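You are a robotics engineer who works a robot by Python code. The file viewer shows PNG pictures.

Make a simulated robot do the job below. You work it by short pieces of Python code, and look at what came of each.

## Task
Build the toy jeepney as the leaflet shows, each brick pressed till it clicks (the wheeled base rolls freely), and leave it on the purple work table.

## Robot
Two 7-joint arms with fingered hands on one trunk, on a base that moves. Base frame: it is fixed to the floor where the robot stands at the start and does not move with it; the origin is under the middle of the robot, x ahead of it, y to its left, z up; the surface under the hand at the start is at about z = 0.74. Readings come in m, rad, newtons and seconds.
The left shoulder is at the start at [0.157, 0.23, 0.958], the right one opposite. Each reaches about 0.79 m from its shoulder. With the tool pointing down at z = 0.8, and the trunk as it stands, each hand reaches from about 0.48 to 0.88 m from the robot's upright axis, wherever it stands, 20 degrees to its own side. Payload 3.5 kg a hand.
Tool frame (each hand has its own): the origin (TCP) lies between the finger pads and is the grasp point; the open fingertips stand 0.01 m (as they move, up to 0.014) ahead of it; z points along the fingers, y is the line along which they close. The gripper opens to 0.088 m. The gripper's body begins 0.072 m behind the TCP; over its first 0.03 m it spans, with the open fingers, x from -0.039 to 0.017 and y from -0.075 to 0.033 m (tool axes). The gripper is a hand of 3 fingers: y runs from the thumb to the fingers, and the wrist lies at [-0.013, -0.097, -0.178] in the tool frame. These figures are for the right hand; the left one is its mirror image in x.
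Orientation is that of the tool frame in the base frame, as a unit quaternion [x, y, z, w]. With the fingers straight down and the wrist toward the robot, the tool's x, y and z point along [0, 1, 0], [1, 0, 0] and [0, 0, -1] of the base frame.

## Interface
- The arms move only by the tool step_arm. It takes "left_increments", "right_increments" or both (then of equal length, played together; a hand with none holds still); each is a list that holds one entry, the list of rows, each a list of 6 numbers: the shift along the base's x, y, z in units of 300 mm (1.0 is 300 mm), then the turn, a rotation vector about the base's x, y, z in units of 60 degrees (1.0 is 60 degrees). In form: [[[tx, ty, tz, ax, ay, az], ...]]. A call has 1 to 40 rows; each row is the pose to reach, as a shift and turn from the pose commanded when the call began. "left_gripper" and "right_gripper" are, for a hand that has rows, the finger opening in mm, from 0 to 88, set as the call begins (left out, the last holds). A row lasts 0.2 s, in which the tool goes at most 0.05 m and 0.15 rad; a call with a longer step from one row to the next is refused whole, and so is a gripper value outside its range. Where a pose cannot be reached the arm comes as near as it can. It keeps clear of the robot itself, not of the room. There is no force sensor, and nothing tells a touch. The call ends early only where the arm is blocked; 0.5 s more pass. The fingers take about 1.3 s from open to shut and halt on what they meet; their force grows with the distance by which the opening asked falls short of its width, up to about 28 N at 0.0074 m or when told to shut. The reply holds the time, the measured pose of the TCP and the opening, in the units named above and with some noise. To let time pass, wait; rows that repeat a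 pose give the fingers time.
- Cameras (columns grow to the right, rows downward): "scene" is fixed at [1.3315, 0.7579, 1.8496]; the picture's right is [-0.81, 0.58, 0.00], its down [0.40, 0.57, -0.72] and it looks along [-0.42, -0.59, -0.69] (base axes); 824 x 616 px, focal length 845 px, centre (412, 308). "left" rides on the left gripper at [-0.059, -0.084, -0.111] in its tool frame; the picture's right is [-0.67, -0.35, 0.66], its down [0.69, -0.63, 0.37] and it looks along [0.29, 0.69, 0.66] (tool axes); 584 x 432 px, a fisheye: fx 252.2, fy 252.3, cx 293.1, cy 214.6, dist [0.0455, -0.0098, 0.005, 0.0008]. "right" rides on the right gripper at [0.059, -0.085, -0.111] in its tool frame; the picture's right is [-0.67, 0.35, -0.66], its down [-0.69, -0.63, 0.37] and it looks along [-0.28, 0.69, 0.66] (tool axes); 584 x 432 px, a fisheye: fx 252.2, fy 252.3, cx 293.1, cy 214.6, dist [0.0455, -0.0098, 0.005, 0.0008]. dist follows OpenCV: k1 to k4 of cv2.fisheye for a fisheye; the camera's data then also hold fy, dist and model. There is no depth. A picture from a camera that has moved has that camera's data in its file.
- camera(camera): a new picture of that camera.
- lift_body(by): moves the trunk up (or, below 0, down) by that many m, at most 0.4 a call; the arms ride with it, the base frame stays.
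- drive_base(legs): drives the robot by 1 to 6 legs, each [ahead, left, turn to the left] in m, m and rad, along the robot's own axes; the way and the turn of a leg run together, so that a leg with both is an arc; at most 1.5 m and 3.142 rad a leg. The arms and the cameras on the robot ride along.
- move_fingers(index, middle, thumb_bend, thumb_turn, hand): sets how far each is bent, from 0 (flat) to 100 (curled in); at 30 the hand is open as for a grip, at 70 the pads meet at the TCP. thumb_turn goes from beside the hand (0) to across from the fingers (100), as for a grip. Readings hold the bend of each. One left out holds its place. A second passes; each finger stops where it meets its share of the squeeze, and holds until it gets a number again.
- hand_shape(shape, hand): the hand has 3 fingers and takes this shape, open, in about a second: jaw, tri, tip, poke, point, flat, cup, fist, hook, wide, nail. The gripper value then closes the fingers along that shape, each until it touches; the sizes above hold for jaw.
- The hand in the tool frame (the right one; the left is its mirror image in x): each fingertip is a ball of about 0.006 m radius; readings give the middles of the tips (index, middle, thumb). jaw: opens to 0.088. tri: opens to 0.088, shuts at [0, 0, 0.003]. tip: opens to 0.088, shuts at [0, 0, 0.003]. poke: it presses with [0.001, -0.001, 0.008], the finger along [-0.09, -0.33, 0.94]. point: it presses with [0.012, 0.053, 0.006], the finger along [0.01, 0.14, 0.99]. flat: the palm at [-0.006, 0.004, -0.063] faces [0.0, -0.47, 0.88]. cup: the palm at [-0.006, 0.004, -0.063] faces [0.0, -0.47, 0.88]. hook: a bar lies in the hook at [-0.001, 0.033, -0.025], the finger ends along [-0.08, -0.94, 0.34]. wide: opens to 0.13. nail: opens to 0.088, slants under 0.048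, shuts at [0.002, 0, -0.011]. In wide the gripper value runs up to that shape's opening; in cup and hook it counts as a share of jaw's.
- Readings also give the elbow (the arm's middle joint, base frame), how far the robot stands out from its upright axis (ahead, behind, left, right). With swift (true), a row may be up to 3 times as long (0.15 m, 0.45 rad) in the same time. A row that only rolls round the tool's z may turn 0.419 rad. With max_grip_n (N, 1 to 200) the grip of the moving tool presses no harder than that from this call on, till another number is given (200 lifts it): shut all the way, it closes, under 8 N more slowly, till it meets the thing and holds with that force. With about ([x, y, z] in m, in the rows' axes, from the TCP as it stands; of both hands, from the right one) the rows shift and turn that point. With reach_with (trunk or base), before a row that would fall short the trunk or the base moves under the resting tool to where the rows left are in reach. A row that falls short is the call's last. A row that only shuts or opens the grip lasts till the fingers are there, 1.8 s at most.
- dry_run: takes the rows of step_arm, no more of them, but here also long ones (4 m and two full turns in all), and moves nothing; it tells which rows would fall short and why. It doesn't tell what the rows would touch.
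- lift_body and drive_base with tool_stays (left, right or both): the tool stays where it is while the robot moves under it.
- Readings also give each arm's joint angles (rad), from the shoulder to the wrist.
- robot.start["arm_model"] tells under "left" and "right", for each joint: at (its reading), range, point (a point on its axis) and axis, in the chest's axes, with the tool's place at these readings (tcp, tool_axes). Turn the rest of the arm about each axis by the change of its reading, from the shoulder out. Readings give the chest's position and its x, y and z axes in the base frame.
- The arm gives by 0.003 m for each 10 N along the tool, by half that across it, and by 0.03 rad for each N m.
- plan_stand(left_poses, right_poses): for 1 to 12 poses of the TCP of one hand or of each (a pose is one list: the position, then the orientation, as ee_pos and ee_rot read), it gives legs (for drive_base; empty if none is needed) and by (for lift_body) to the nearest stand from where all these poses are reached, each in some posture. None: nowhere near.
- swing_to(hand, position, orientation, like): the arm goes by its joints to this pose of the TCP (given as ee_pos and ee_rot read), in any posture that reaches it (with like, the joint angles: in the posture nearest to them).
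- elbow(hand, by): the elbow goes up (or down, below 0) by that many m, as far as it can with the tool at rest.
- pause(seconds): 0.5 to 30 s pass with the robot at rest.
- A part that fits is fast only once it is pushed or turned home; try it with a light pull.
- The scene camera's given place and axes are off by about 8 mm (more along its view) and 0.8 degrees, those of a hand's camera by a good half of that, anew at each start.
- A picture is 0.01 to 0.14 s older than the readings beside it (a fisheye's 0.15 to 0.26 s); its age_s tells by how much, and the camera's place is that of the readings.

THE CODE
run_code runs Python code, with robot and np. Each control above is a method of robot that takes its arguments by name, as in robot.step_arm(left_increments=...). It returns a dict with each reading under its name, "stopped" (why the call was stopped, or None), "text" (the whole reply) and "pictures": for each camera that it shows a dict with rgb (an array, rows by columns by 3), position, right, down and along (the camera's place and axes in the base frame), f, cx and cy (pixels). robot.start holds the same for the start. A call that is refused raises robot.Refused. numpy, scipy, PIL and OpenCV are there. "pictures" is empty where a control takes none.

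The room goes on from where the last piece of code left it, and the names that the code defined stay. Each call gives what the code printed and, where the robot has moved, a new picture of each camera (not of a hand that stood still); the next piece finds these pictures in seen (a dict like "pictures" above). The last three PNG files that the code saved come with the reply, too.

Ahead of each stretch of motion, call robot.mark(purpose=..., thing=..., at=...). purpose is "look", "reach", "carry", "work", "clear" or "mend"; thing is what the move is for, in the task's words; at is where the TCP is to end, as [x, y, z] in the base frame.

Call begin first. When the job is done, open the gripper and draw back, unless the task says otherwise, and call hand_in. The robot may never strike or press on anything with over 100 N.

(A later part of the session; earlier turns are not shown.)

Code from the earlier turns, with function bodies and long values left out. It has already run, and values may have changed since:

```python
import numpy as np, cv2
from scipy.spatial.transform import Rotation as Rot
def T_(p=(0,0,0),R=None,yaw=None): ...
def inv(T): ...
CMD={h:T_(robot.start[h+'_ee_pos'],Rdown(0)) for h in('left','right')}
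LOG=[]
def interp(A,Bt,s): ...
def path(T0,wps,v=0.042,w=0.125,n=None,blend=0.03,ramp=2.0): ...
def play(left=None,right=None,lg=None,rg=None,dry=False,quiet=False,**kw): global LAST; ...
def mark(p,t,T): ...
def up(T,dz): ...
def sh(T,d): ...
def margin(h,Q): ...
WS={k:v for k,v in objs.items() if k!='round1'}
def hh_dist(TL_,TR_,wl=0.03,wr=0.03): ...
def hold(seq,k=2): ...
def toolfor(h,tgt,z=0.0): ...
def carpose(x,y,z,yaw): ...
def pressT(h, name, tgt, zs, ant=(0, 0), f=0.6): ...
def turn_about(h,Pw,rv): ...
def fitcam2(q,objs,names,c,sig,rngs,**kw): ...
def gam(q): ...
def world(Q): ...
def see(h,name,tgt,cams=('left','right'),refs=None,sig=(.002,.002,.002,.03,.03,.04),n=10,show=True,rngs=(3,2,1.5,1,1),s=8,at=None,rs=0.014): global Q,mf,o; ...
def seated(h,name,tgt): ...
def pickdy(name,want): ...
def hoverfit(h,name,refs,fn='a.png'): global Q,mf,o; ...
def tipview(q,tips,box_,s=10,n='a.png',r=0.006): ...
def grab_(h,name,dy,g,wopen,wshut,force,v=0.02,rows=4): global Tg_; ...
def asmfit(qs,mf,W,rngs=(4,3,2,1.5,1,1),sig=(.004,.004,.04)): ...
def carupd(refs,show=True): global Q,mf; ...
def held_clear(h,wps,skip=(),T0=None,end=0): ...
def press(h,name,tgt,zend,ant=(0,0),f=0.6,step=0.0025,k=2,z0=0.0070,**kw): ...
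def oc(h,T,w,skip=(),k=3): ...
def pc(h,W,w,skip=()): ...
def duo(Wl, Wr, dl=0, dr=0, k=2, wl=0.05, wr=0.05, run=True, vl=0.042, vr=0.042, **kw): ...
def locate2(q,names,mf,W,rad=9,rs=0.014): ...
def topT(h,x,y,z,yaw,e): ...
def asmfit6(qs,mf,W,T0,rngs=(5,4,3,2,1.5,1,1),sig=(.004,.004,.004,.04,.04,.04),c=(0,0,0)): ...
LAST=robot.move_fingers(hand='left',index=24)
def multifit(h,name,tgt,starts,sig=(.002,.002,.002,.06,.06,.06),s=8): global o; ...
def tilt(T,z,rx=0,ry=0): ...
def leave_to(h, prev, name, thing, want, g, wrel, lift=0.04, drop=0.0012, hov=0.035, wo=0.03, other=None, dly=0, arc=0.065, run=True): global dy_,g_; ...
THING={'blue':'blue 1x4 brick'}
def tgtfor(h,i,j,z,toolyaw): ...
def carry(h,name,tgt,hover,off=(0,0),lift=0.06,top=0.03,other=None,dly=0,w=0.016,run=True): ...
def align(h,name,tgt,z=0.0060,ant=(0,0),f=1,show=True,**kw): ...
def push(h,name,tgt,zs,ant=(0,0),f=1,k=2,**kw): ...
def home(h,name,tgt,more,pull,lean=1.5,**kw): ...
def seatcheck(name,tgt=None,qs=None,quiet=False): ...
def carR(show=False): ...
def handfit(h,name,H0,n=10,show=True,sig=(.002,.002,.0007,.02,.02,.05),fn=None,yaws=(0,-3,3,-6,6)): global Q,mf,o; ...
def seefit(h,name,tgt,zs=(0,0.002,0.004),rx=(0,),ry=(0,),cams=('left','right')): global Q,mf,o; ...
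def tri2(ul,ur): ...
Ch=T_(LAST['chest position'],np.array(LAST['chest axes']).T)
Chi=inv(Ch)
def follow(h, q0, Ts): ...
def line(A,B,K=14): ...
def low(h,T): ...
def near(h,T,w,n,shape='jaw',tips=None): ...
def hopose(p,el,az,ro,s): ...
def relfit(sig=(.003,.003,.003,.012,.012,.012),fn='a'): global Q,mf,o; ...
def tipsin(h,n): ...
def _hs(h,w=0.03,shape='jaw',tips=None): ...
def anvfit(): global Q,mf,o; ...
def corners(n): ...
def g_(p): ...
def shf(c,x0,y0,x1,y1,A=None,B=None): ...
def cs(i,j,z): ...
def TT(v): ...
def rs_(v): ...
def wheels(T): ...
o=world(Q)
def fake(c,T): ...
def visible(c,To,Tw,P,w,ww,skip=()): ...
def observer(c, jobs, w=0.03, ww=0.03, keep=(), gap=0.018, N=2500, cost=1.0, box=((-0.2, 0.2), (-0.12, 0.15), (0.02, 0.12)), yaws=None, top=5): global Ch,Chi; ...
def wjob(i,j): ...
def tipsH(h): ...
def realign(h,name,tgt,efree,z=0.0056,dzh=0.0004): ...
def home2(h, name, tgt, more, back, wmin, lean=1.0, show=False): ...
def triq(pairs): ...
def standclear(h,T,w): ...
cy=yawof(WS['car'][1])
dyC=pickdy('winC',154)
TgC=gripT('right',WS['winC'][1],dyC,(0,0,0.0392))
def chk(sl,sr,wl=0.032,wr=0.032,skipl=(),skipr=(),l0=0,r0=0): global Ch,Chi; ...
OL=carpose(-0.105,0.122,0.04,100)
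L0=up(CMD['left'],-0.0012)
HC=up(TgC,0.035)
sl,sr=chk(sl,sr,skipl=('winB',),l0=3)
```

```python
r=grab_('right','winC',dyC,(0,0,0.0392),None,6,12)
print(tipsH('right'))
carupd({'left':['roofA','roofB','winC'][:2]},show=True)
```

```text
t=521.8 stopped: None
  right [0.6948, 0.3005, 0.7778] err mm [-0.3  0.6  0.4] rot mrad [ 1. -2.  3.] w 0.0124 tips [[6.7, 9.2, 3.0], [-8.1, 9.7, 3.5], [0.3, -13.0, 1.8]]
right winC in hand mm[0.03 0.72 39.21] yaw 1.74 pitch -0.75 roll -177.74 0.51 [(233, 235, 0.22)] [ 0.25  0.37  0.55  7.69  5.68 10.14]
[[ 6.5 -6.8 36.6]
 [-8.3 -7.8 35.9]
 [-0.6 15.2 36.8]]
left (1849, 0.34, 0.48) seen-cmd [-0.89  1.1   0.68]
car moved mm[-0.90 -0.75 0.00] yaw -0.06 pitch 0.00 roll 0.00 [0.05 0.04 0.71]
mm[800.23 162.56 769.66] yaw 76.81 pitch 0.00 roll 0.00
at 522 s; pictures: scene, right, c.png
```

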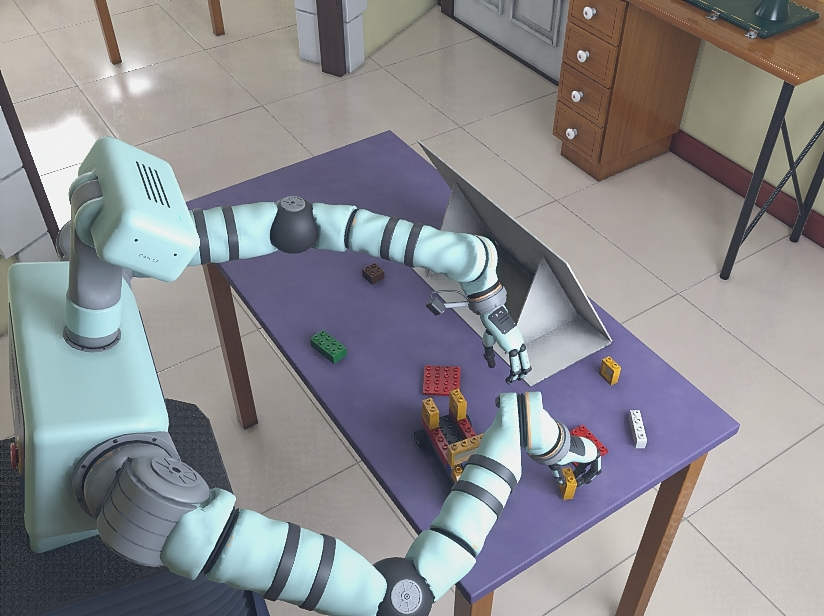

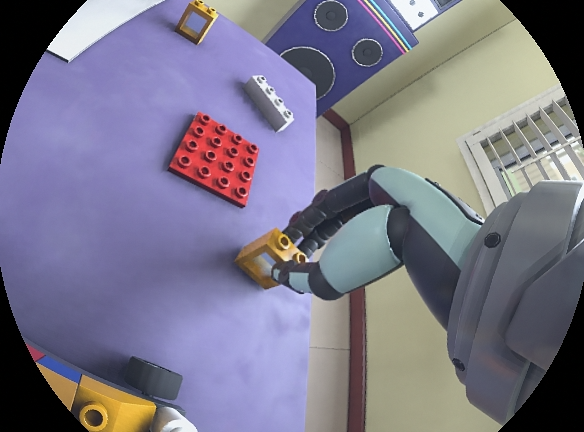

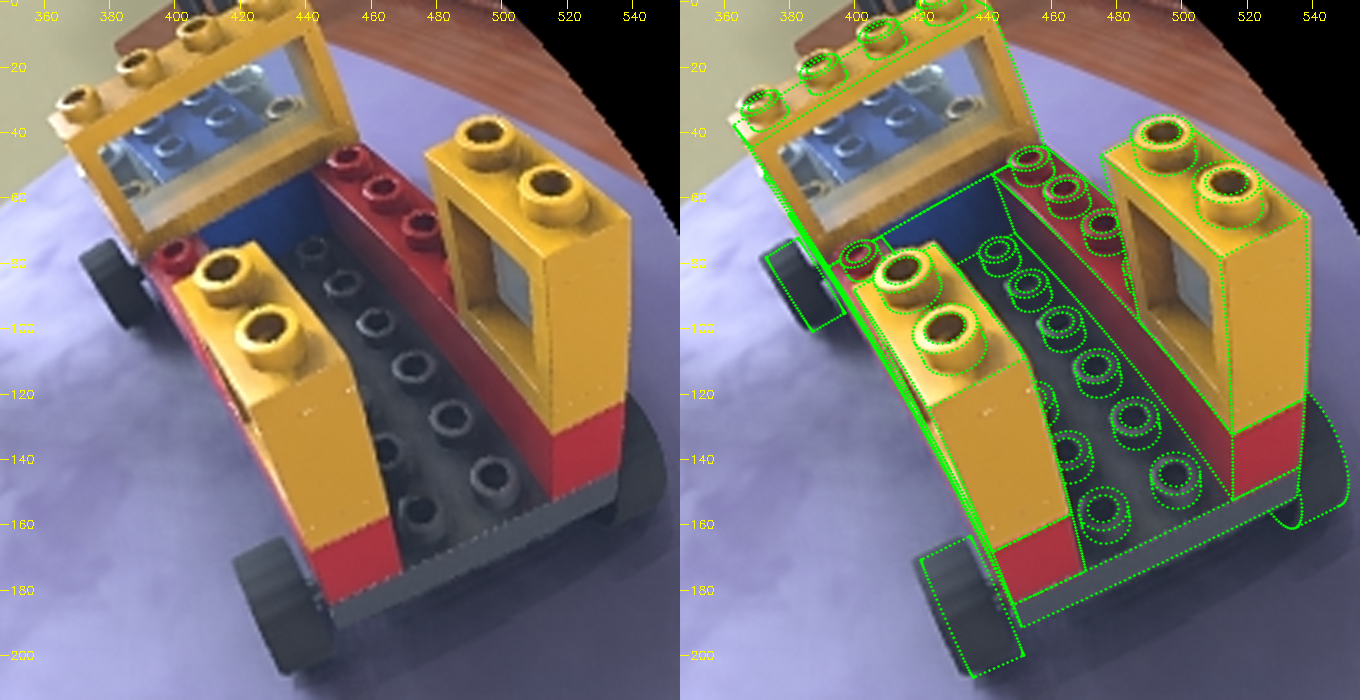

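```python
tgt=tgtfor('right',3.5,3,0.0192,cy+90)
print([ (round(t),l['right_grip_width']) for t,c,l in LOG if 0.009<l['right_grip_width']<0.018][::3])
carry('right','winC',tgt,0.011,lift=0.06,top=0.03,run=False)
```

```text
[(100, 0.011), (106, 0.0096), (118, 0.0145), (126, 0.014), (152, 0.0127), (158, 0.0128), (161, 0.0128), (169, 0.0118), (175, 0.0125), (376, 0.0115), (425, 0.0104), (466, 0.0118)]
held [('scr', 0.5), ('red1', 6.4), ('winA', 16.4), ('blue', 17.6)] hand [('scr', 18), ('winA', 22), ('winB', 34), ('roofB', 38)]
hand gap 61
every row is in reach
NOT RUN
at 522 s; pictures: scene
```

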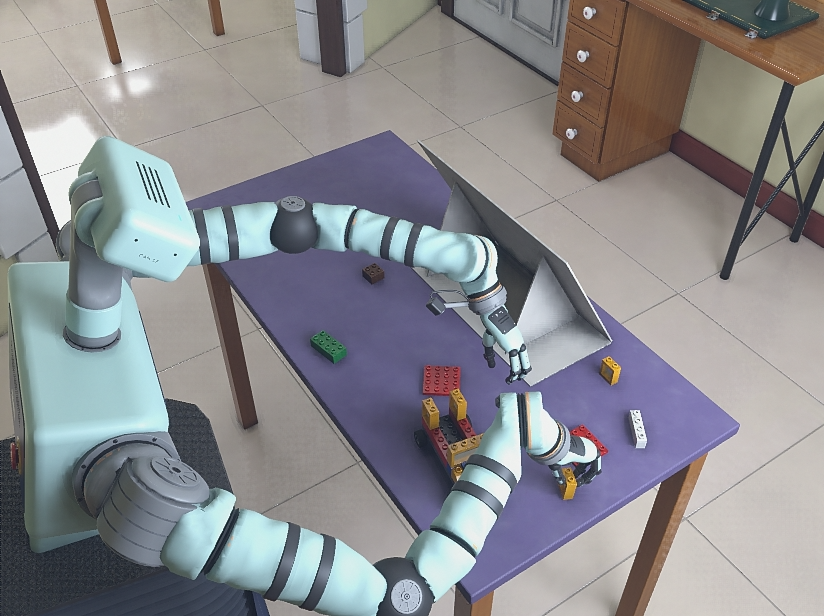

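```python
def csh(T,dx=0,dy=0,dz=0): return sh(T,WS['car'][1][:3,:3]@np.array([dx,dy,dz]))
TH=toolfor('right',tgt,0.011); TH=sh(TH,-np.array([0.0012,-0.001,0]))
W=[up(CMD['right'],0.05),csh(TH,0,0.05,0.02),csh(TH,0,0,0.014),TH]
print(held_clear('right',W),pc('right',W,0.016))
sr=path(CMD['right'],W,0.036,0.125,None,0.03,2); chk([CMD['left']],sr,wr=0.016)
hc=held_clear('right',W)
if hc[0][1]>5 and hc[1][1]>10:
    mark('carry',THING['winC'],toolfor('right',tgt))
    r=play(right=hold(sr,2))
    see('right','winC',tgt)
```

```text
[('red1', np.float64(6.4)), ('scr', np.float64(15.7)), ('blue', np.float64(17.0)), ('winA', np.float64(17.1))] [('scr', 18), ('winA', 23), ('winB', 35), ('roofB', 38)]
rows 9 hand gap 53 at 5
left obj ((57, 'leaflet'), 0) stand 57 ik err [0.] margin 0.68 [ 1.8  0.4 -1.3  0.7  2.2 -1.1 -0.3] elbow z 1.01
right obj ((18, 'scr'), 8) stand 170 ik err [0.] margin 0.57 [ 1.1  0.7 -0.6  1.9  1.3 -2.   1.7] elbow z 0.9
t=524.1 stopped: None
  right [0.7747, 0.1525, 0.8397] err mm [ 0.4 -1.   0.7] rot mrad [ 2. -1. -3.] w 0.0129 tips [[6.7, 9.2, 3.0], [-8.1, 9.7, 3.5], [0.3, -13.0, 1.8]]
left (2749, 0.37, 0.47) seen-cmd [-0.56  2.01 -1.68] [-1.3 -7.8 -4. ]
right (3252, 0.23, 0.45) seen-cmd [ 3.6  -3.52 -0.82] [ 1.1 -2.  -5.3]
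prior mm[1.83 2.97 10.18] yaw -0.30 pitch 0.09 roll 0.10
fit   mm[2.67 3.82 11.05] yaw 0.40 pitch -1.17 roll 0.14 [(235, 236, 0.27), (224, 235, 0.18)] [0.16 0.15 0.11 4.59 4.92 5.73]
in hand mm[0.89 -0.07 38.31] yaw 1.08 pitch 0.53 roll -177.69
at 524 s; pictures: scene, right, a.png, b.png
```

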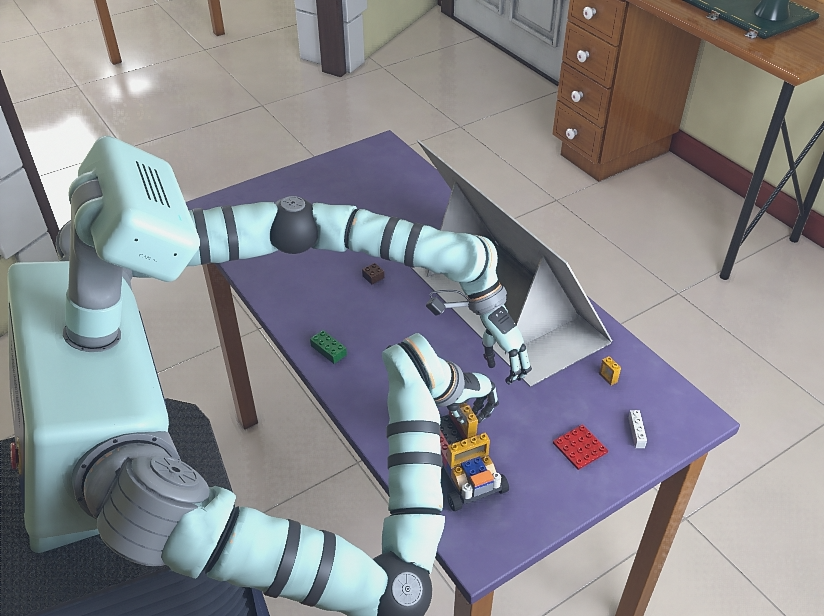

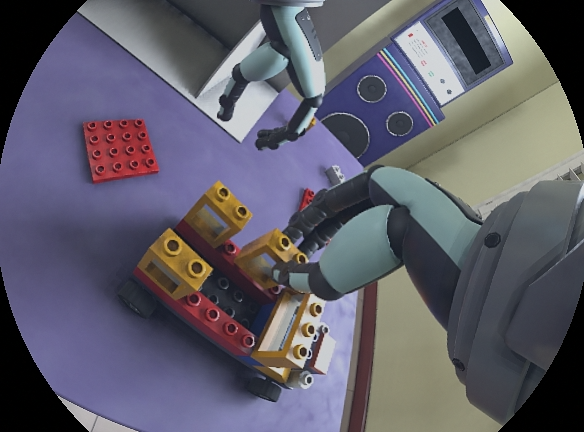

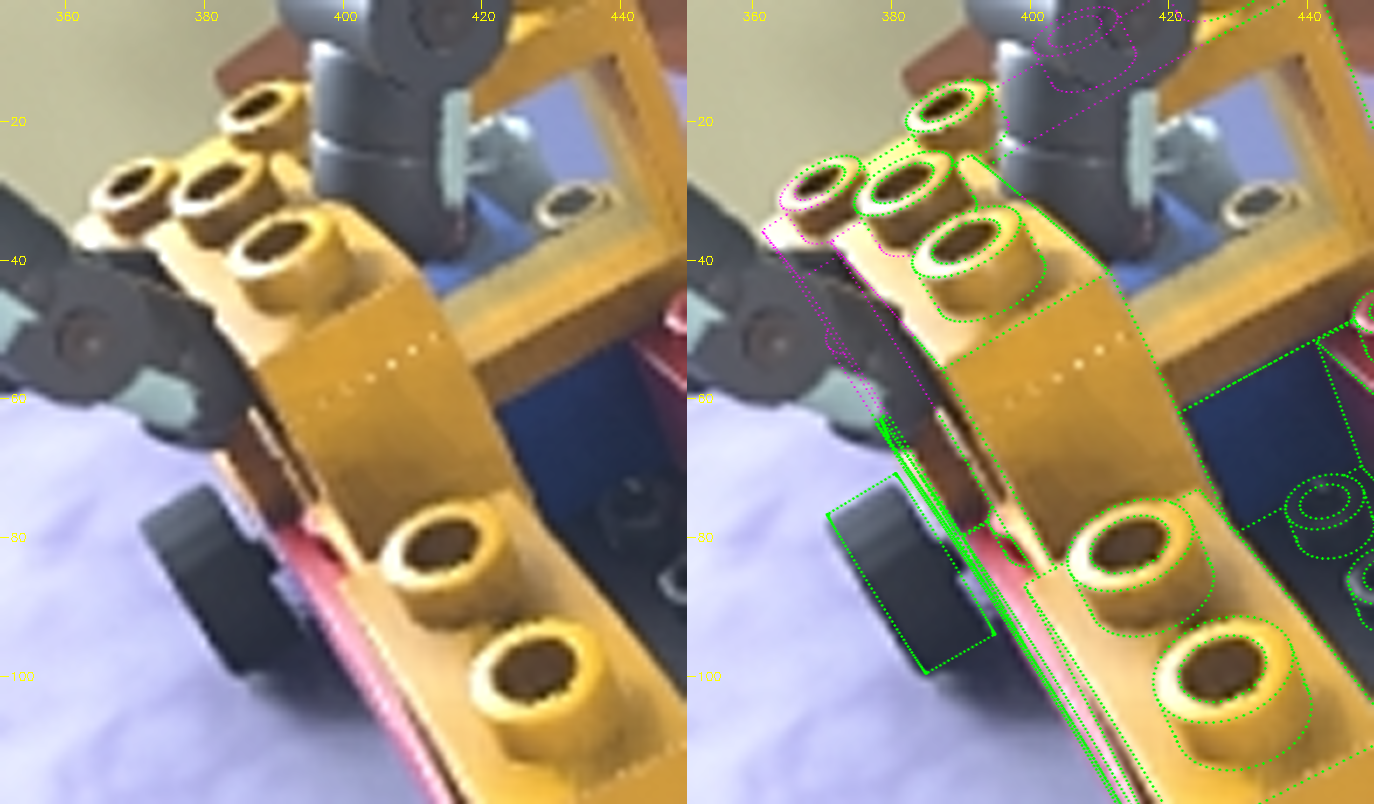

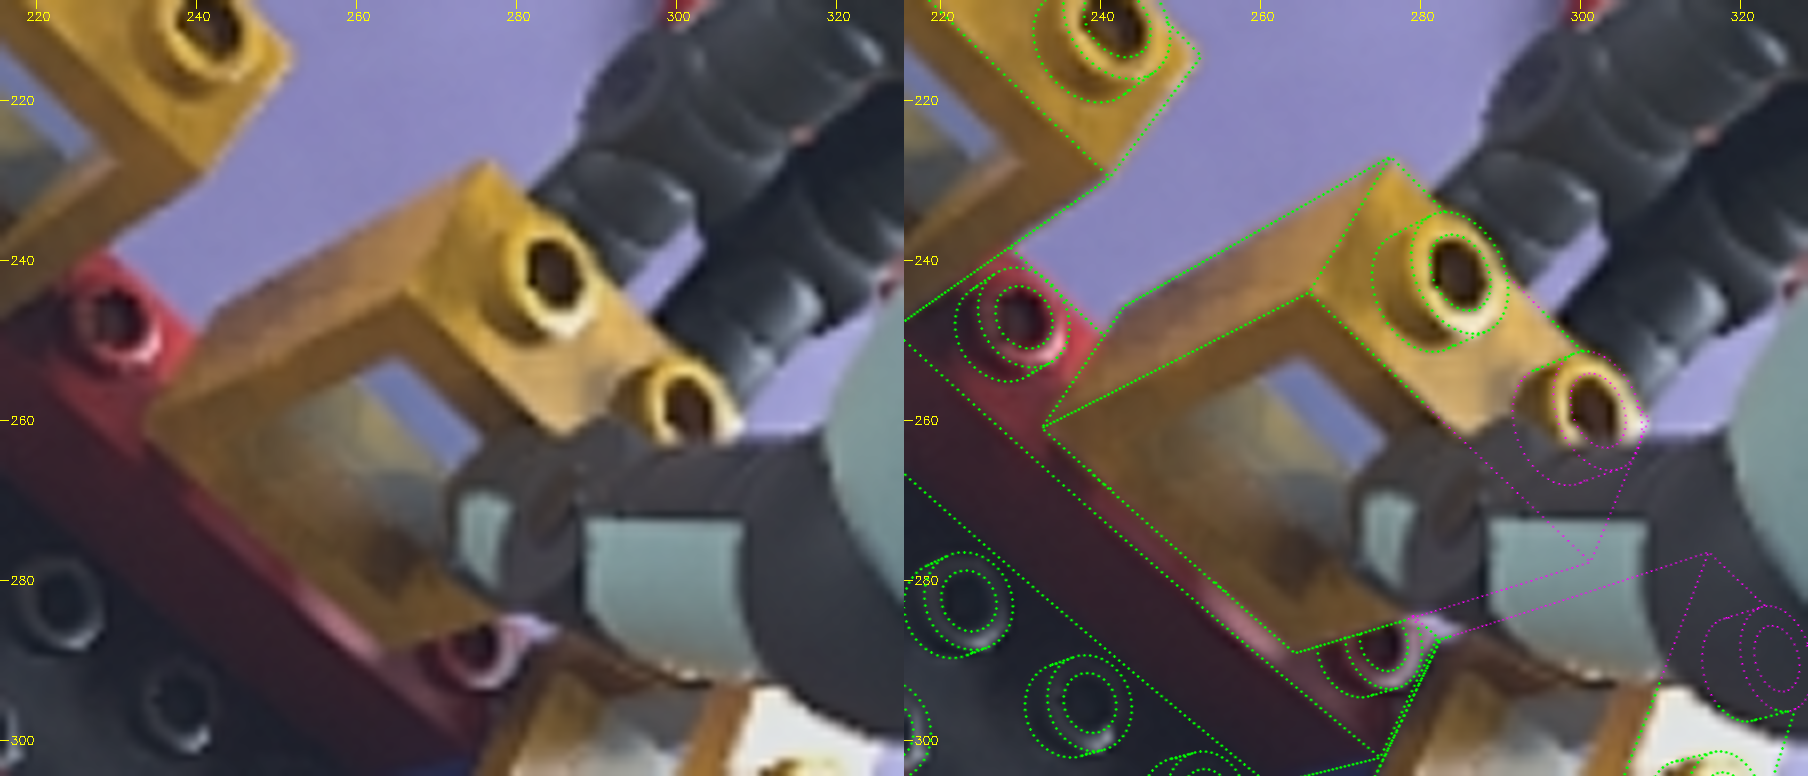

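```python
align('right','winC',tgt,z=0.0056)
```

```text
left (2686, 0.36, 0.48) seen-cmd [-0.4   2.14 -1.6 ] [-1.5 -7.8 -4.4]
right (3271, 0.23, 0.46) seen-cmd [ 3.21 -3.02 -0.72] [-1.1 -0.9  1.6]
prior mm[-0.29 -0.50 5.70] yaw 0.39 pitch -0.14 roll -0.02
fit   mm[-0.16 -0.19 5.66] yaw 0.30 pitch -0.26 roll 0.32 [(252, 256, 0.24), (229, 235, 0.22)] [0.16 0.13 0.12 4.15 5.16 5.63]
in hand mm[1.03 -0.38 38.33] yaw 1.18 pitch 0.65 roll -177.34
at 525 s; pictures: scene, right, a.png, b.png
```

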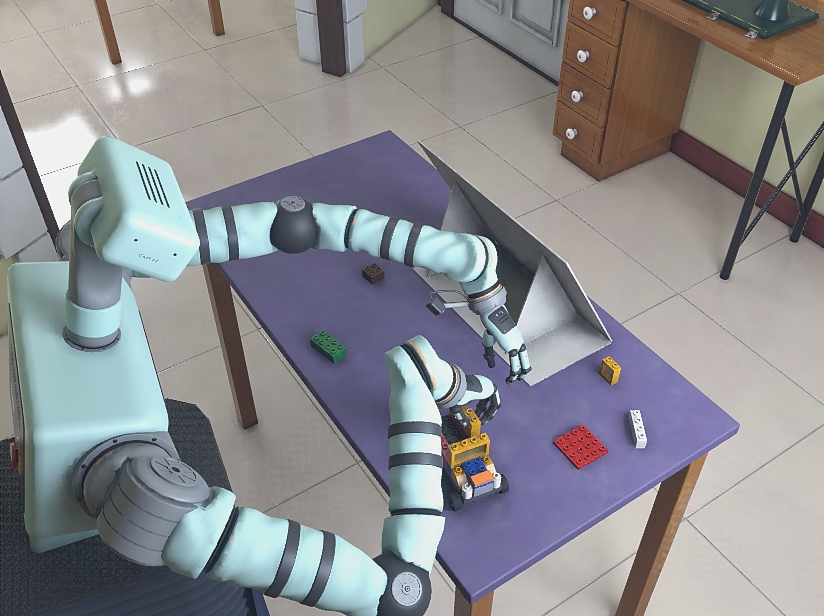

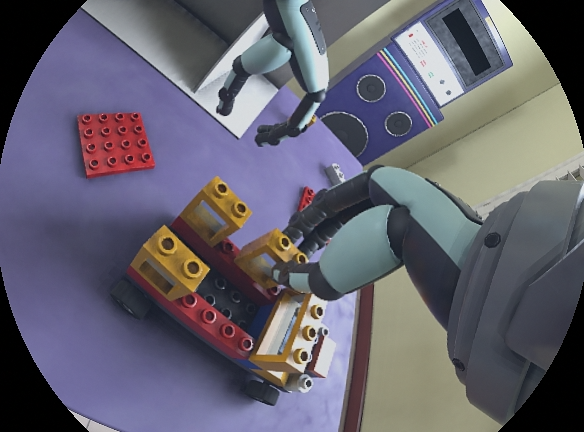

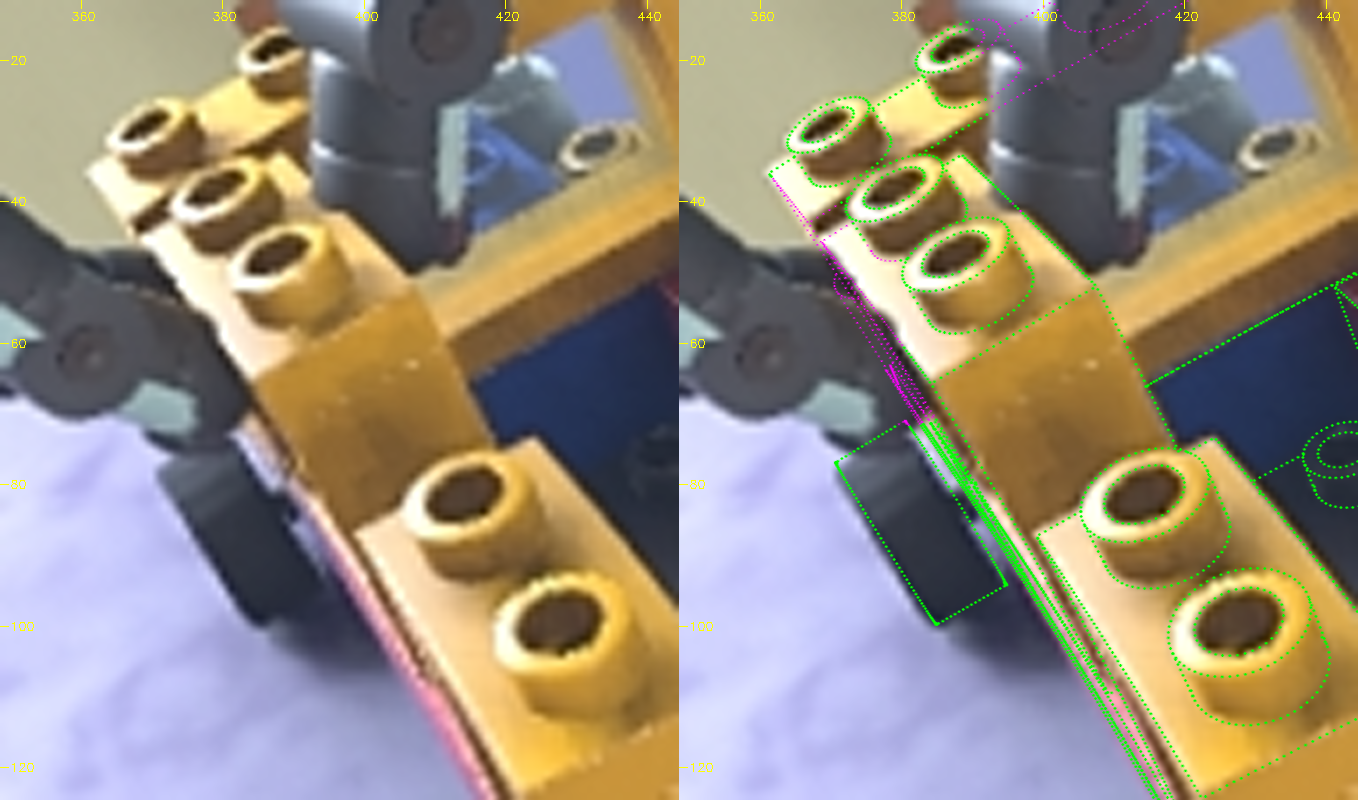

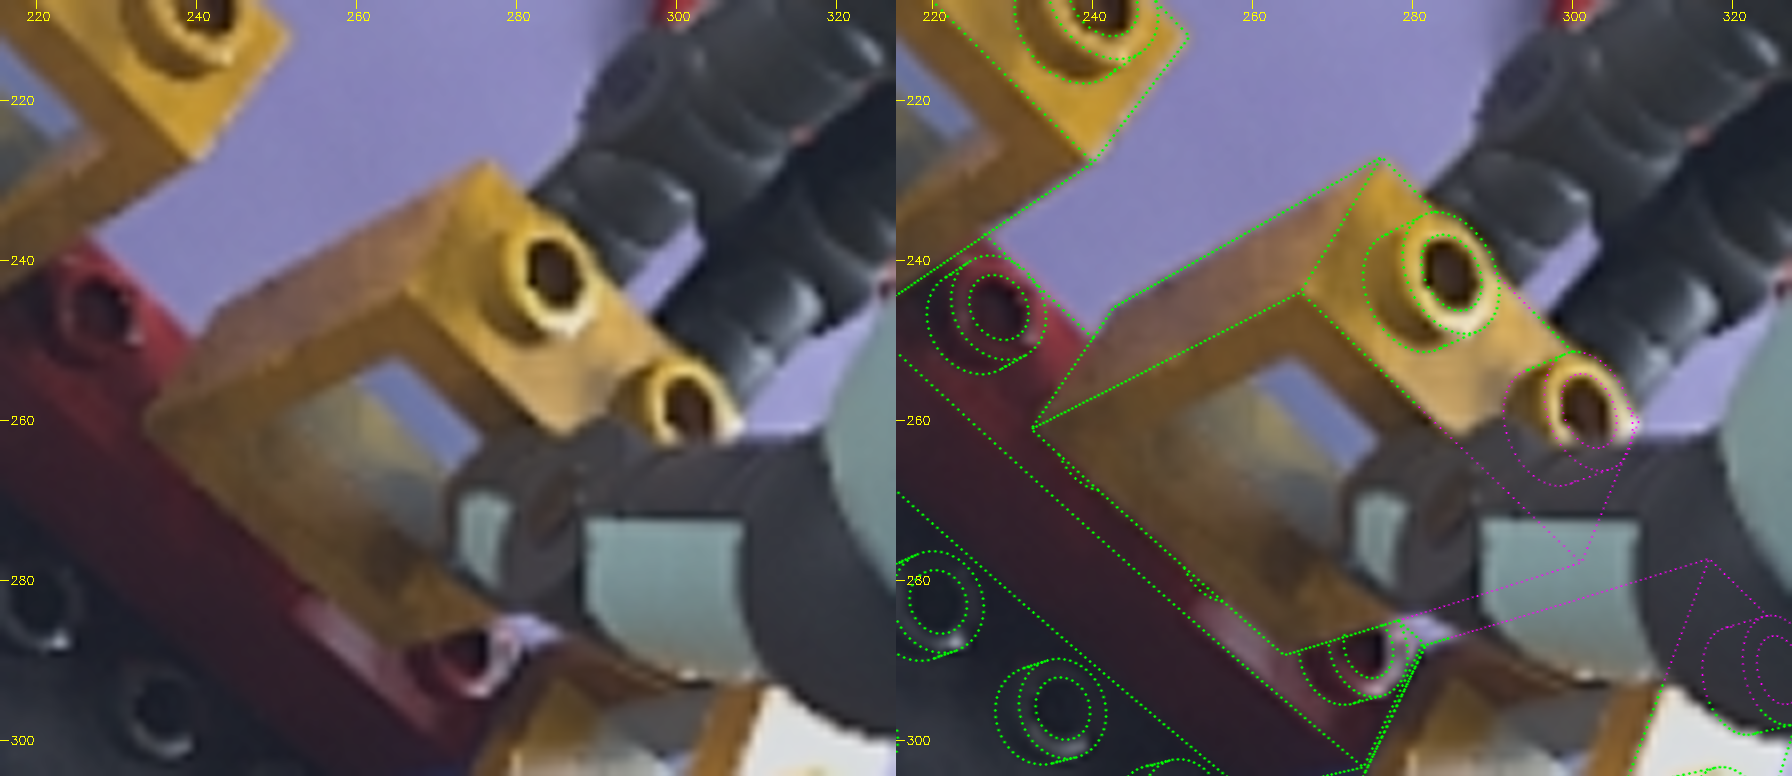

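```python
mark('work',THING['winC'],toolfor('right',tgt))
r=push('right','winC',tgt,[0.0046,0.003,0.001,-0.0005],f=0.3,k=1)
seefit('right','winC',tgt,zs=(0.001,0.003,0.0045))
```

```text
t=526.3 stopped: None
  right [0.7704, 0.1557, 0.8291] err mm [-1.  -0.2  1.7] rot mrad [-5. -1.  2.] w 0.013 tips [[6.7, 9.2, 3.0], [-8.1, 9.7, 3.5], [0.3, -13.0, 1.8]]
left (2686, 0.34, 0.48) seen-cmd [ 0.49  4.67 -1.14] [-2.8 -7.5 -5. ]
right (3311, 0.25, 0.45) seen-cmd [ 3.57 -0.56  0.78] [-5.  -1.  -1.2]
fit   mm[-0.15 -0.02 2.22] yaw 0.12 pitch -4.01 roll 0.31 1.0 [(255, 257, 0.21), (234, 234, 0.26)]
in hand mm[3.21 -0.45 37.10] yaw 1.05 pitch 4.28 roll -177.31
at 527 s; pictures: scene, right, a.png, b.png
```

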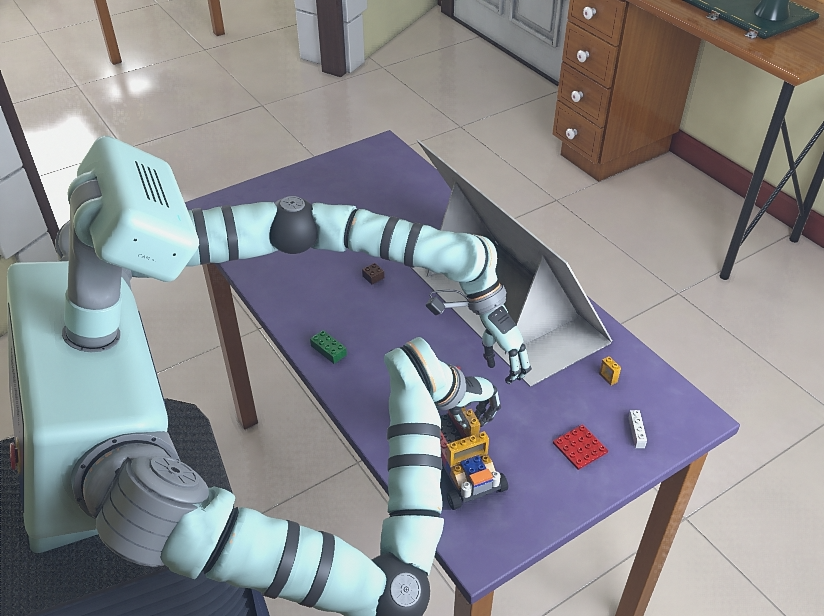

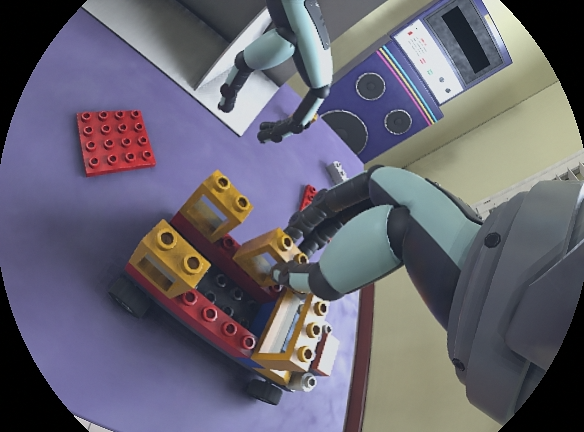

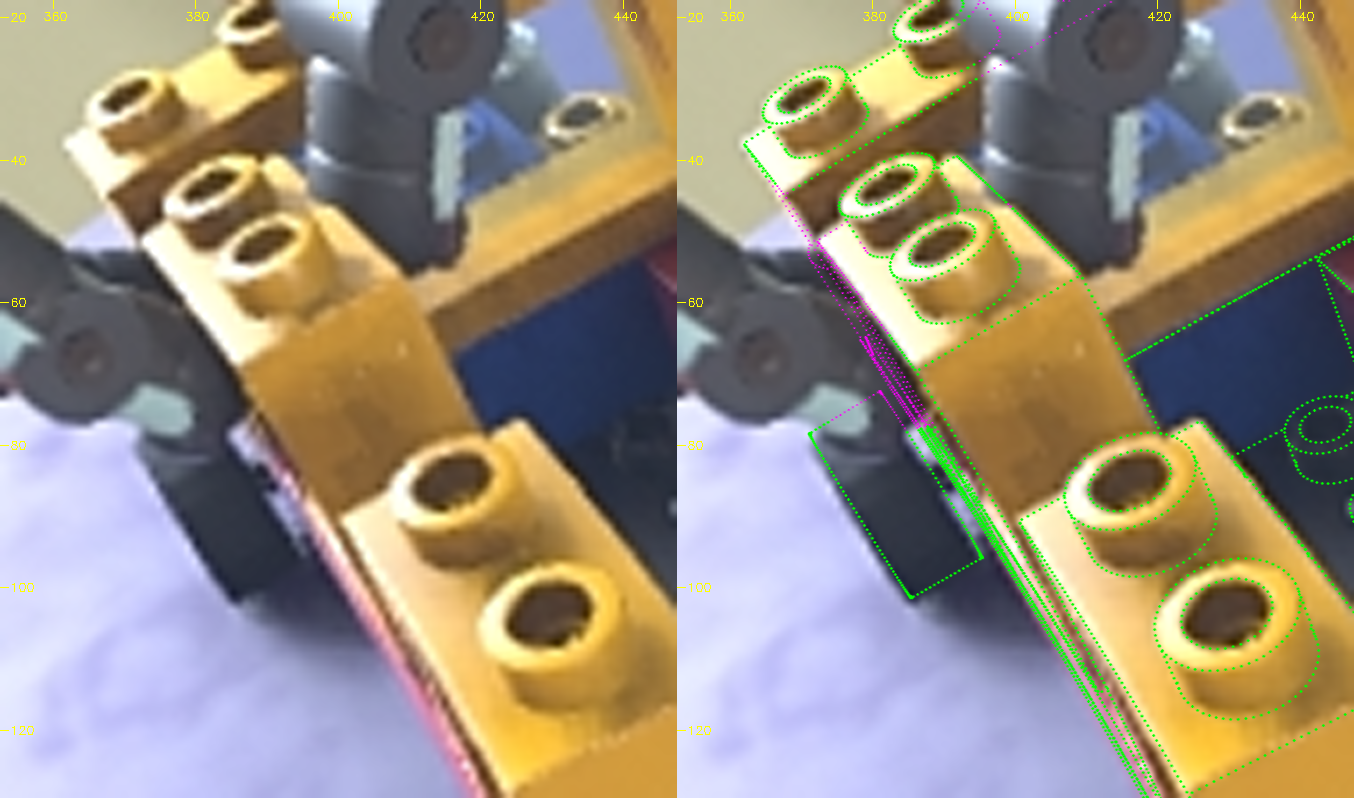

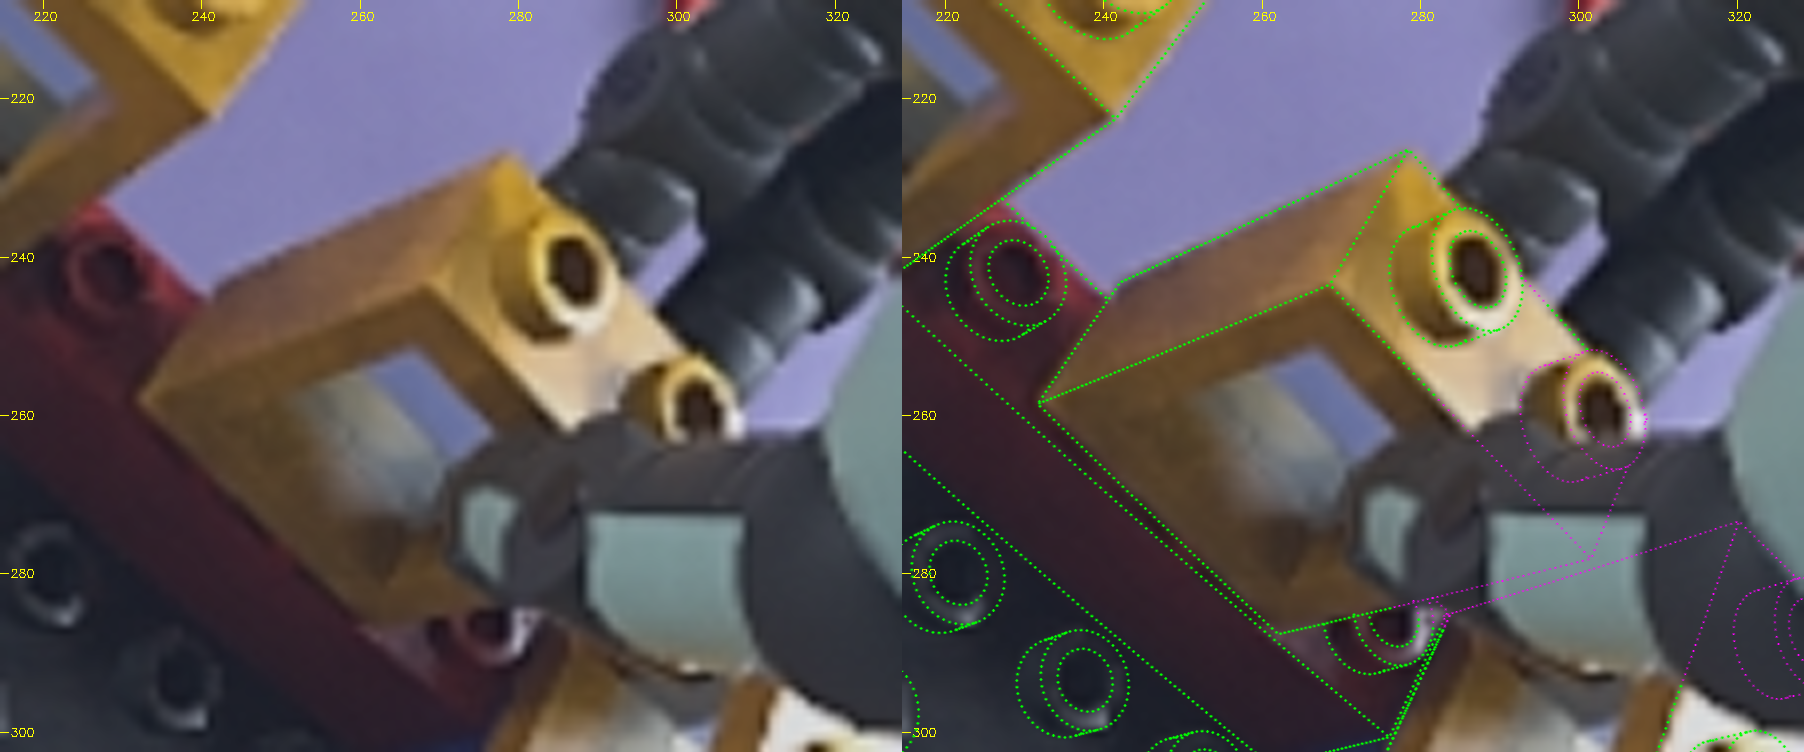

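```python
def home3(h,name,tgt,more,back,wmin,lean=1.0,show=False,**kw):
    C0=CMD[h]; P=o[name][1]; rv=Rot.from_matrix(tgt[:3,:3]@P[:3,:3].T).as_rotvec(); rv[2]=0
    B=up(turn_about(h,P[:3,3],rv*lean),-more); n=int(np.ceil(more/0.002)); E=up(B,more+back)
    r=play(**{h:[interp(C0,B,(i+1)/n) for i in range(n)]+[B,B]},**kw)
    if r[h+'_grip_width']<wmin: print('SLIPPED, no pull'); return False
    r=play(**{h:hold([interp(B,E,.55),E],1)})
    see(h,name,tgt,at=tgt,rs=0.02,rngs=(2,1.5,1,1),show=show); seatcheck(name,tgt); return True
ok=home3('right','winC',tgt,0.005,0.0010,0.0095,lean=0.8,show=True,max_grip_n=17)
```

```text
t=527.6 stopped: None
  right [0.7704, 0.1534, 0.8275] err mm [-0.6 -0.4  5. ] rot mrad [-4. -1.  2.] w 0.0111 tips [[6.7, 9.2, 3.0], [-7.0, 8.4, 2.4], [0.7, -13.1, 2.3]]
t=528.5 stopped: None
  right [0.771, 0.1548, 0.8286] err mm [-0.   1.   0.1] rot mrad [-6. -2.  3.] w 0.011 tips [[6.7, 9.2, 3.0], [-5.8, 10.1, 2.8], [0.7, -13.1, 2.3]]
left (2645, 0.34, 0.48) seen-cmd [-0.11  4.78 -1.71] [-3.3 -9.7 -3.5]
right (3214, 0.24, 0.45) seen-cmd [ 3.62 -0.51 -1.91] [-5.9 -5.6  0.6]
prior mm[0.00 0.00 0.00] yaw 0.00 pitch 0.00 roll 0.00
fit   mm[-0.07 0.07 -0.13] yaw -0.29 pitch -0.19 roll -0.00 [(239, 245, 0.24), (236, 239, 0.22)] [0.16 0.14 0.12 4.18 5.02 5.77]
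in hand mm[3.40 -0.34 37.74] yaw 1.55 pitch 3.65 roll -177.61
winC gap mm (rear-near, rear-far, front-near, front-far) [-0.05 -0.04 -0.21 -0.19] [(246, 251, 0.25), (236, 239, 0.23)] sd 0.11
at 528 s; pictures: scene, right, a.png, b.png
```

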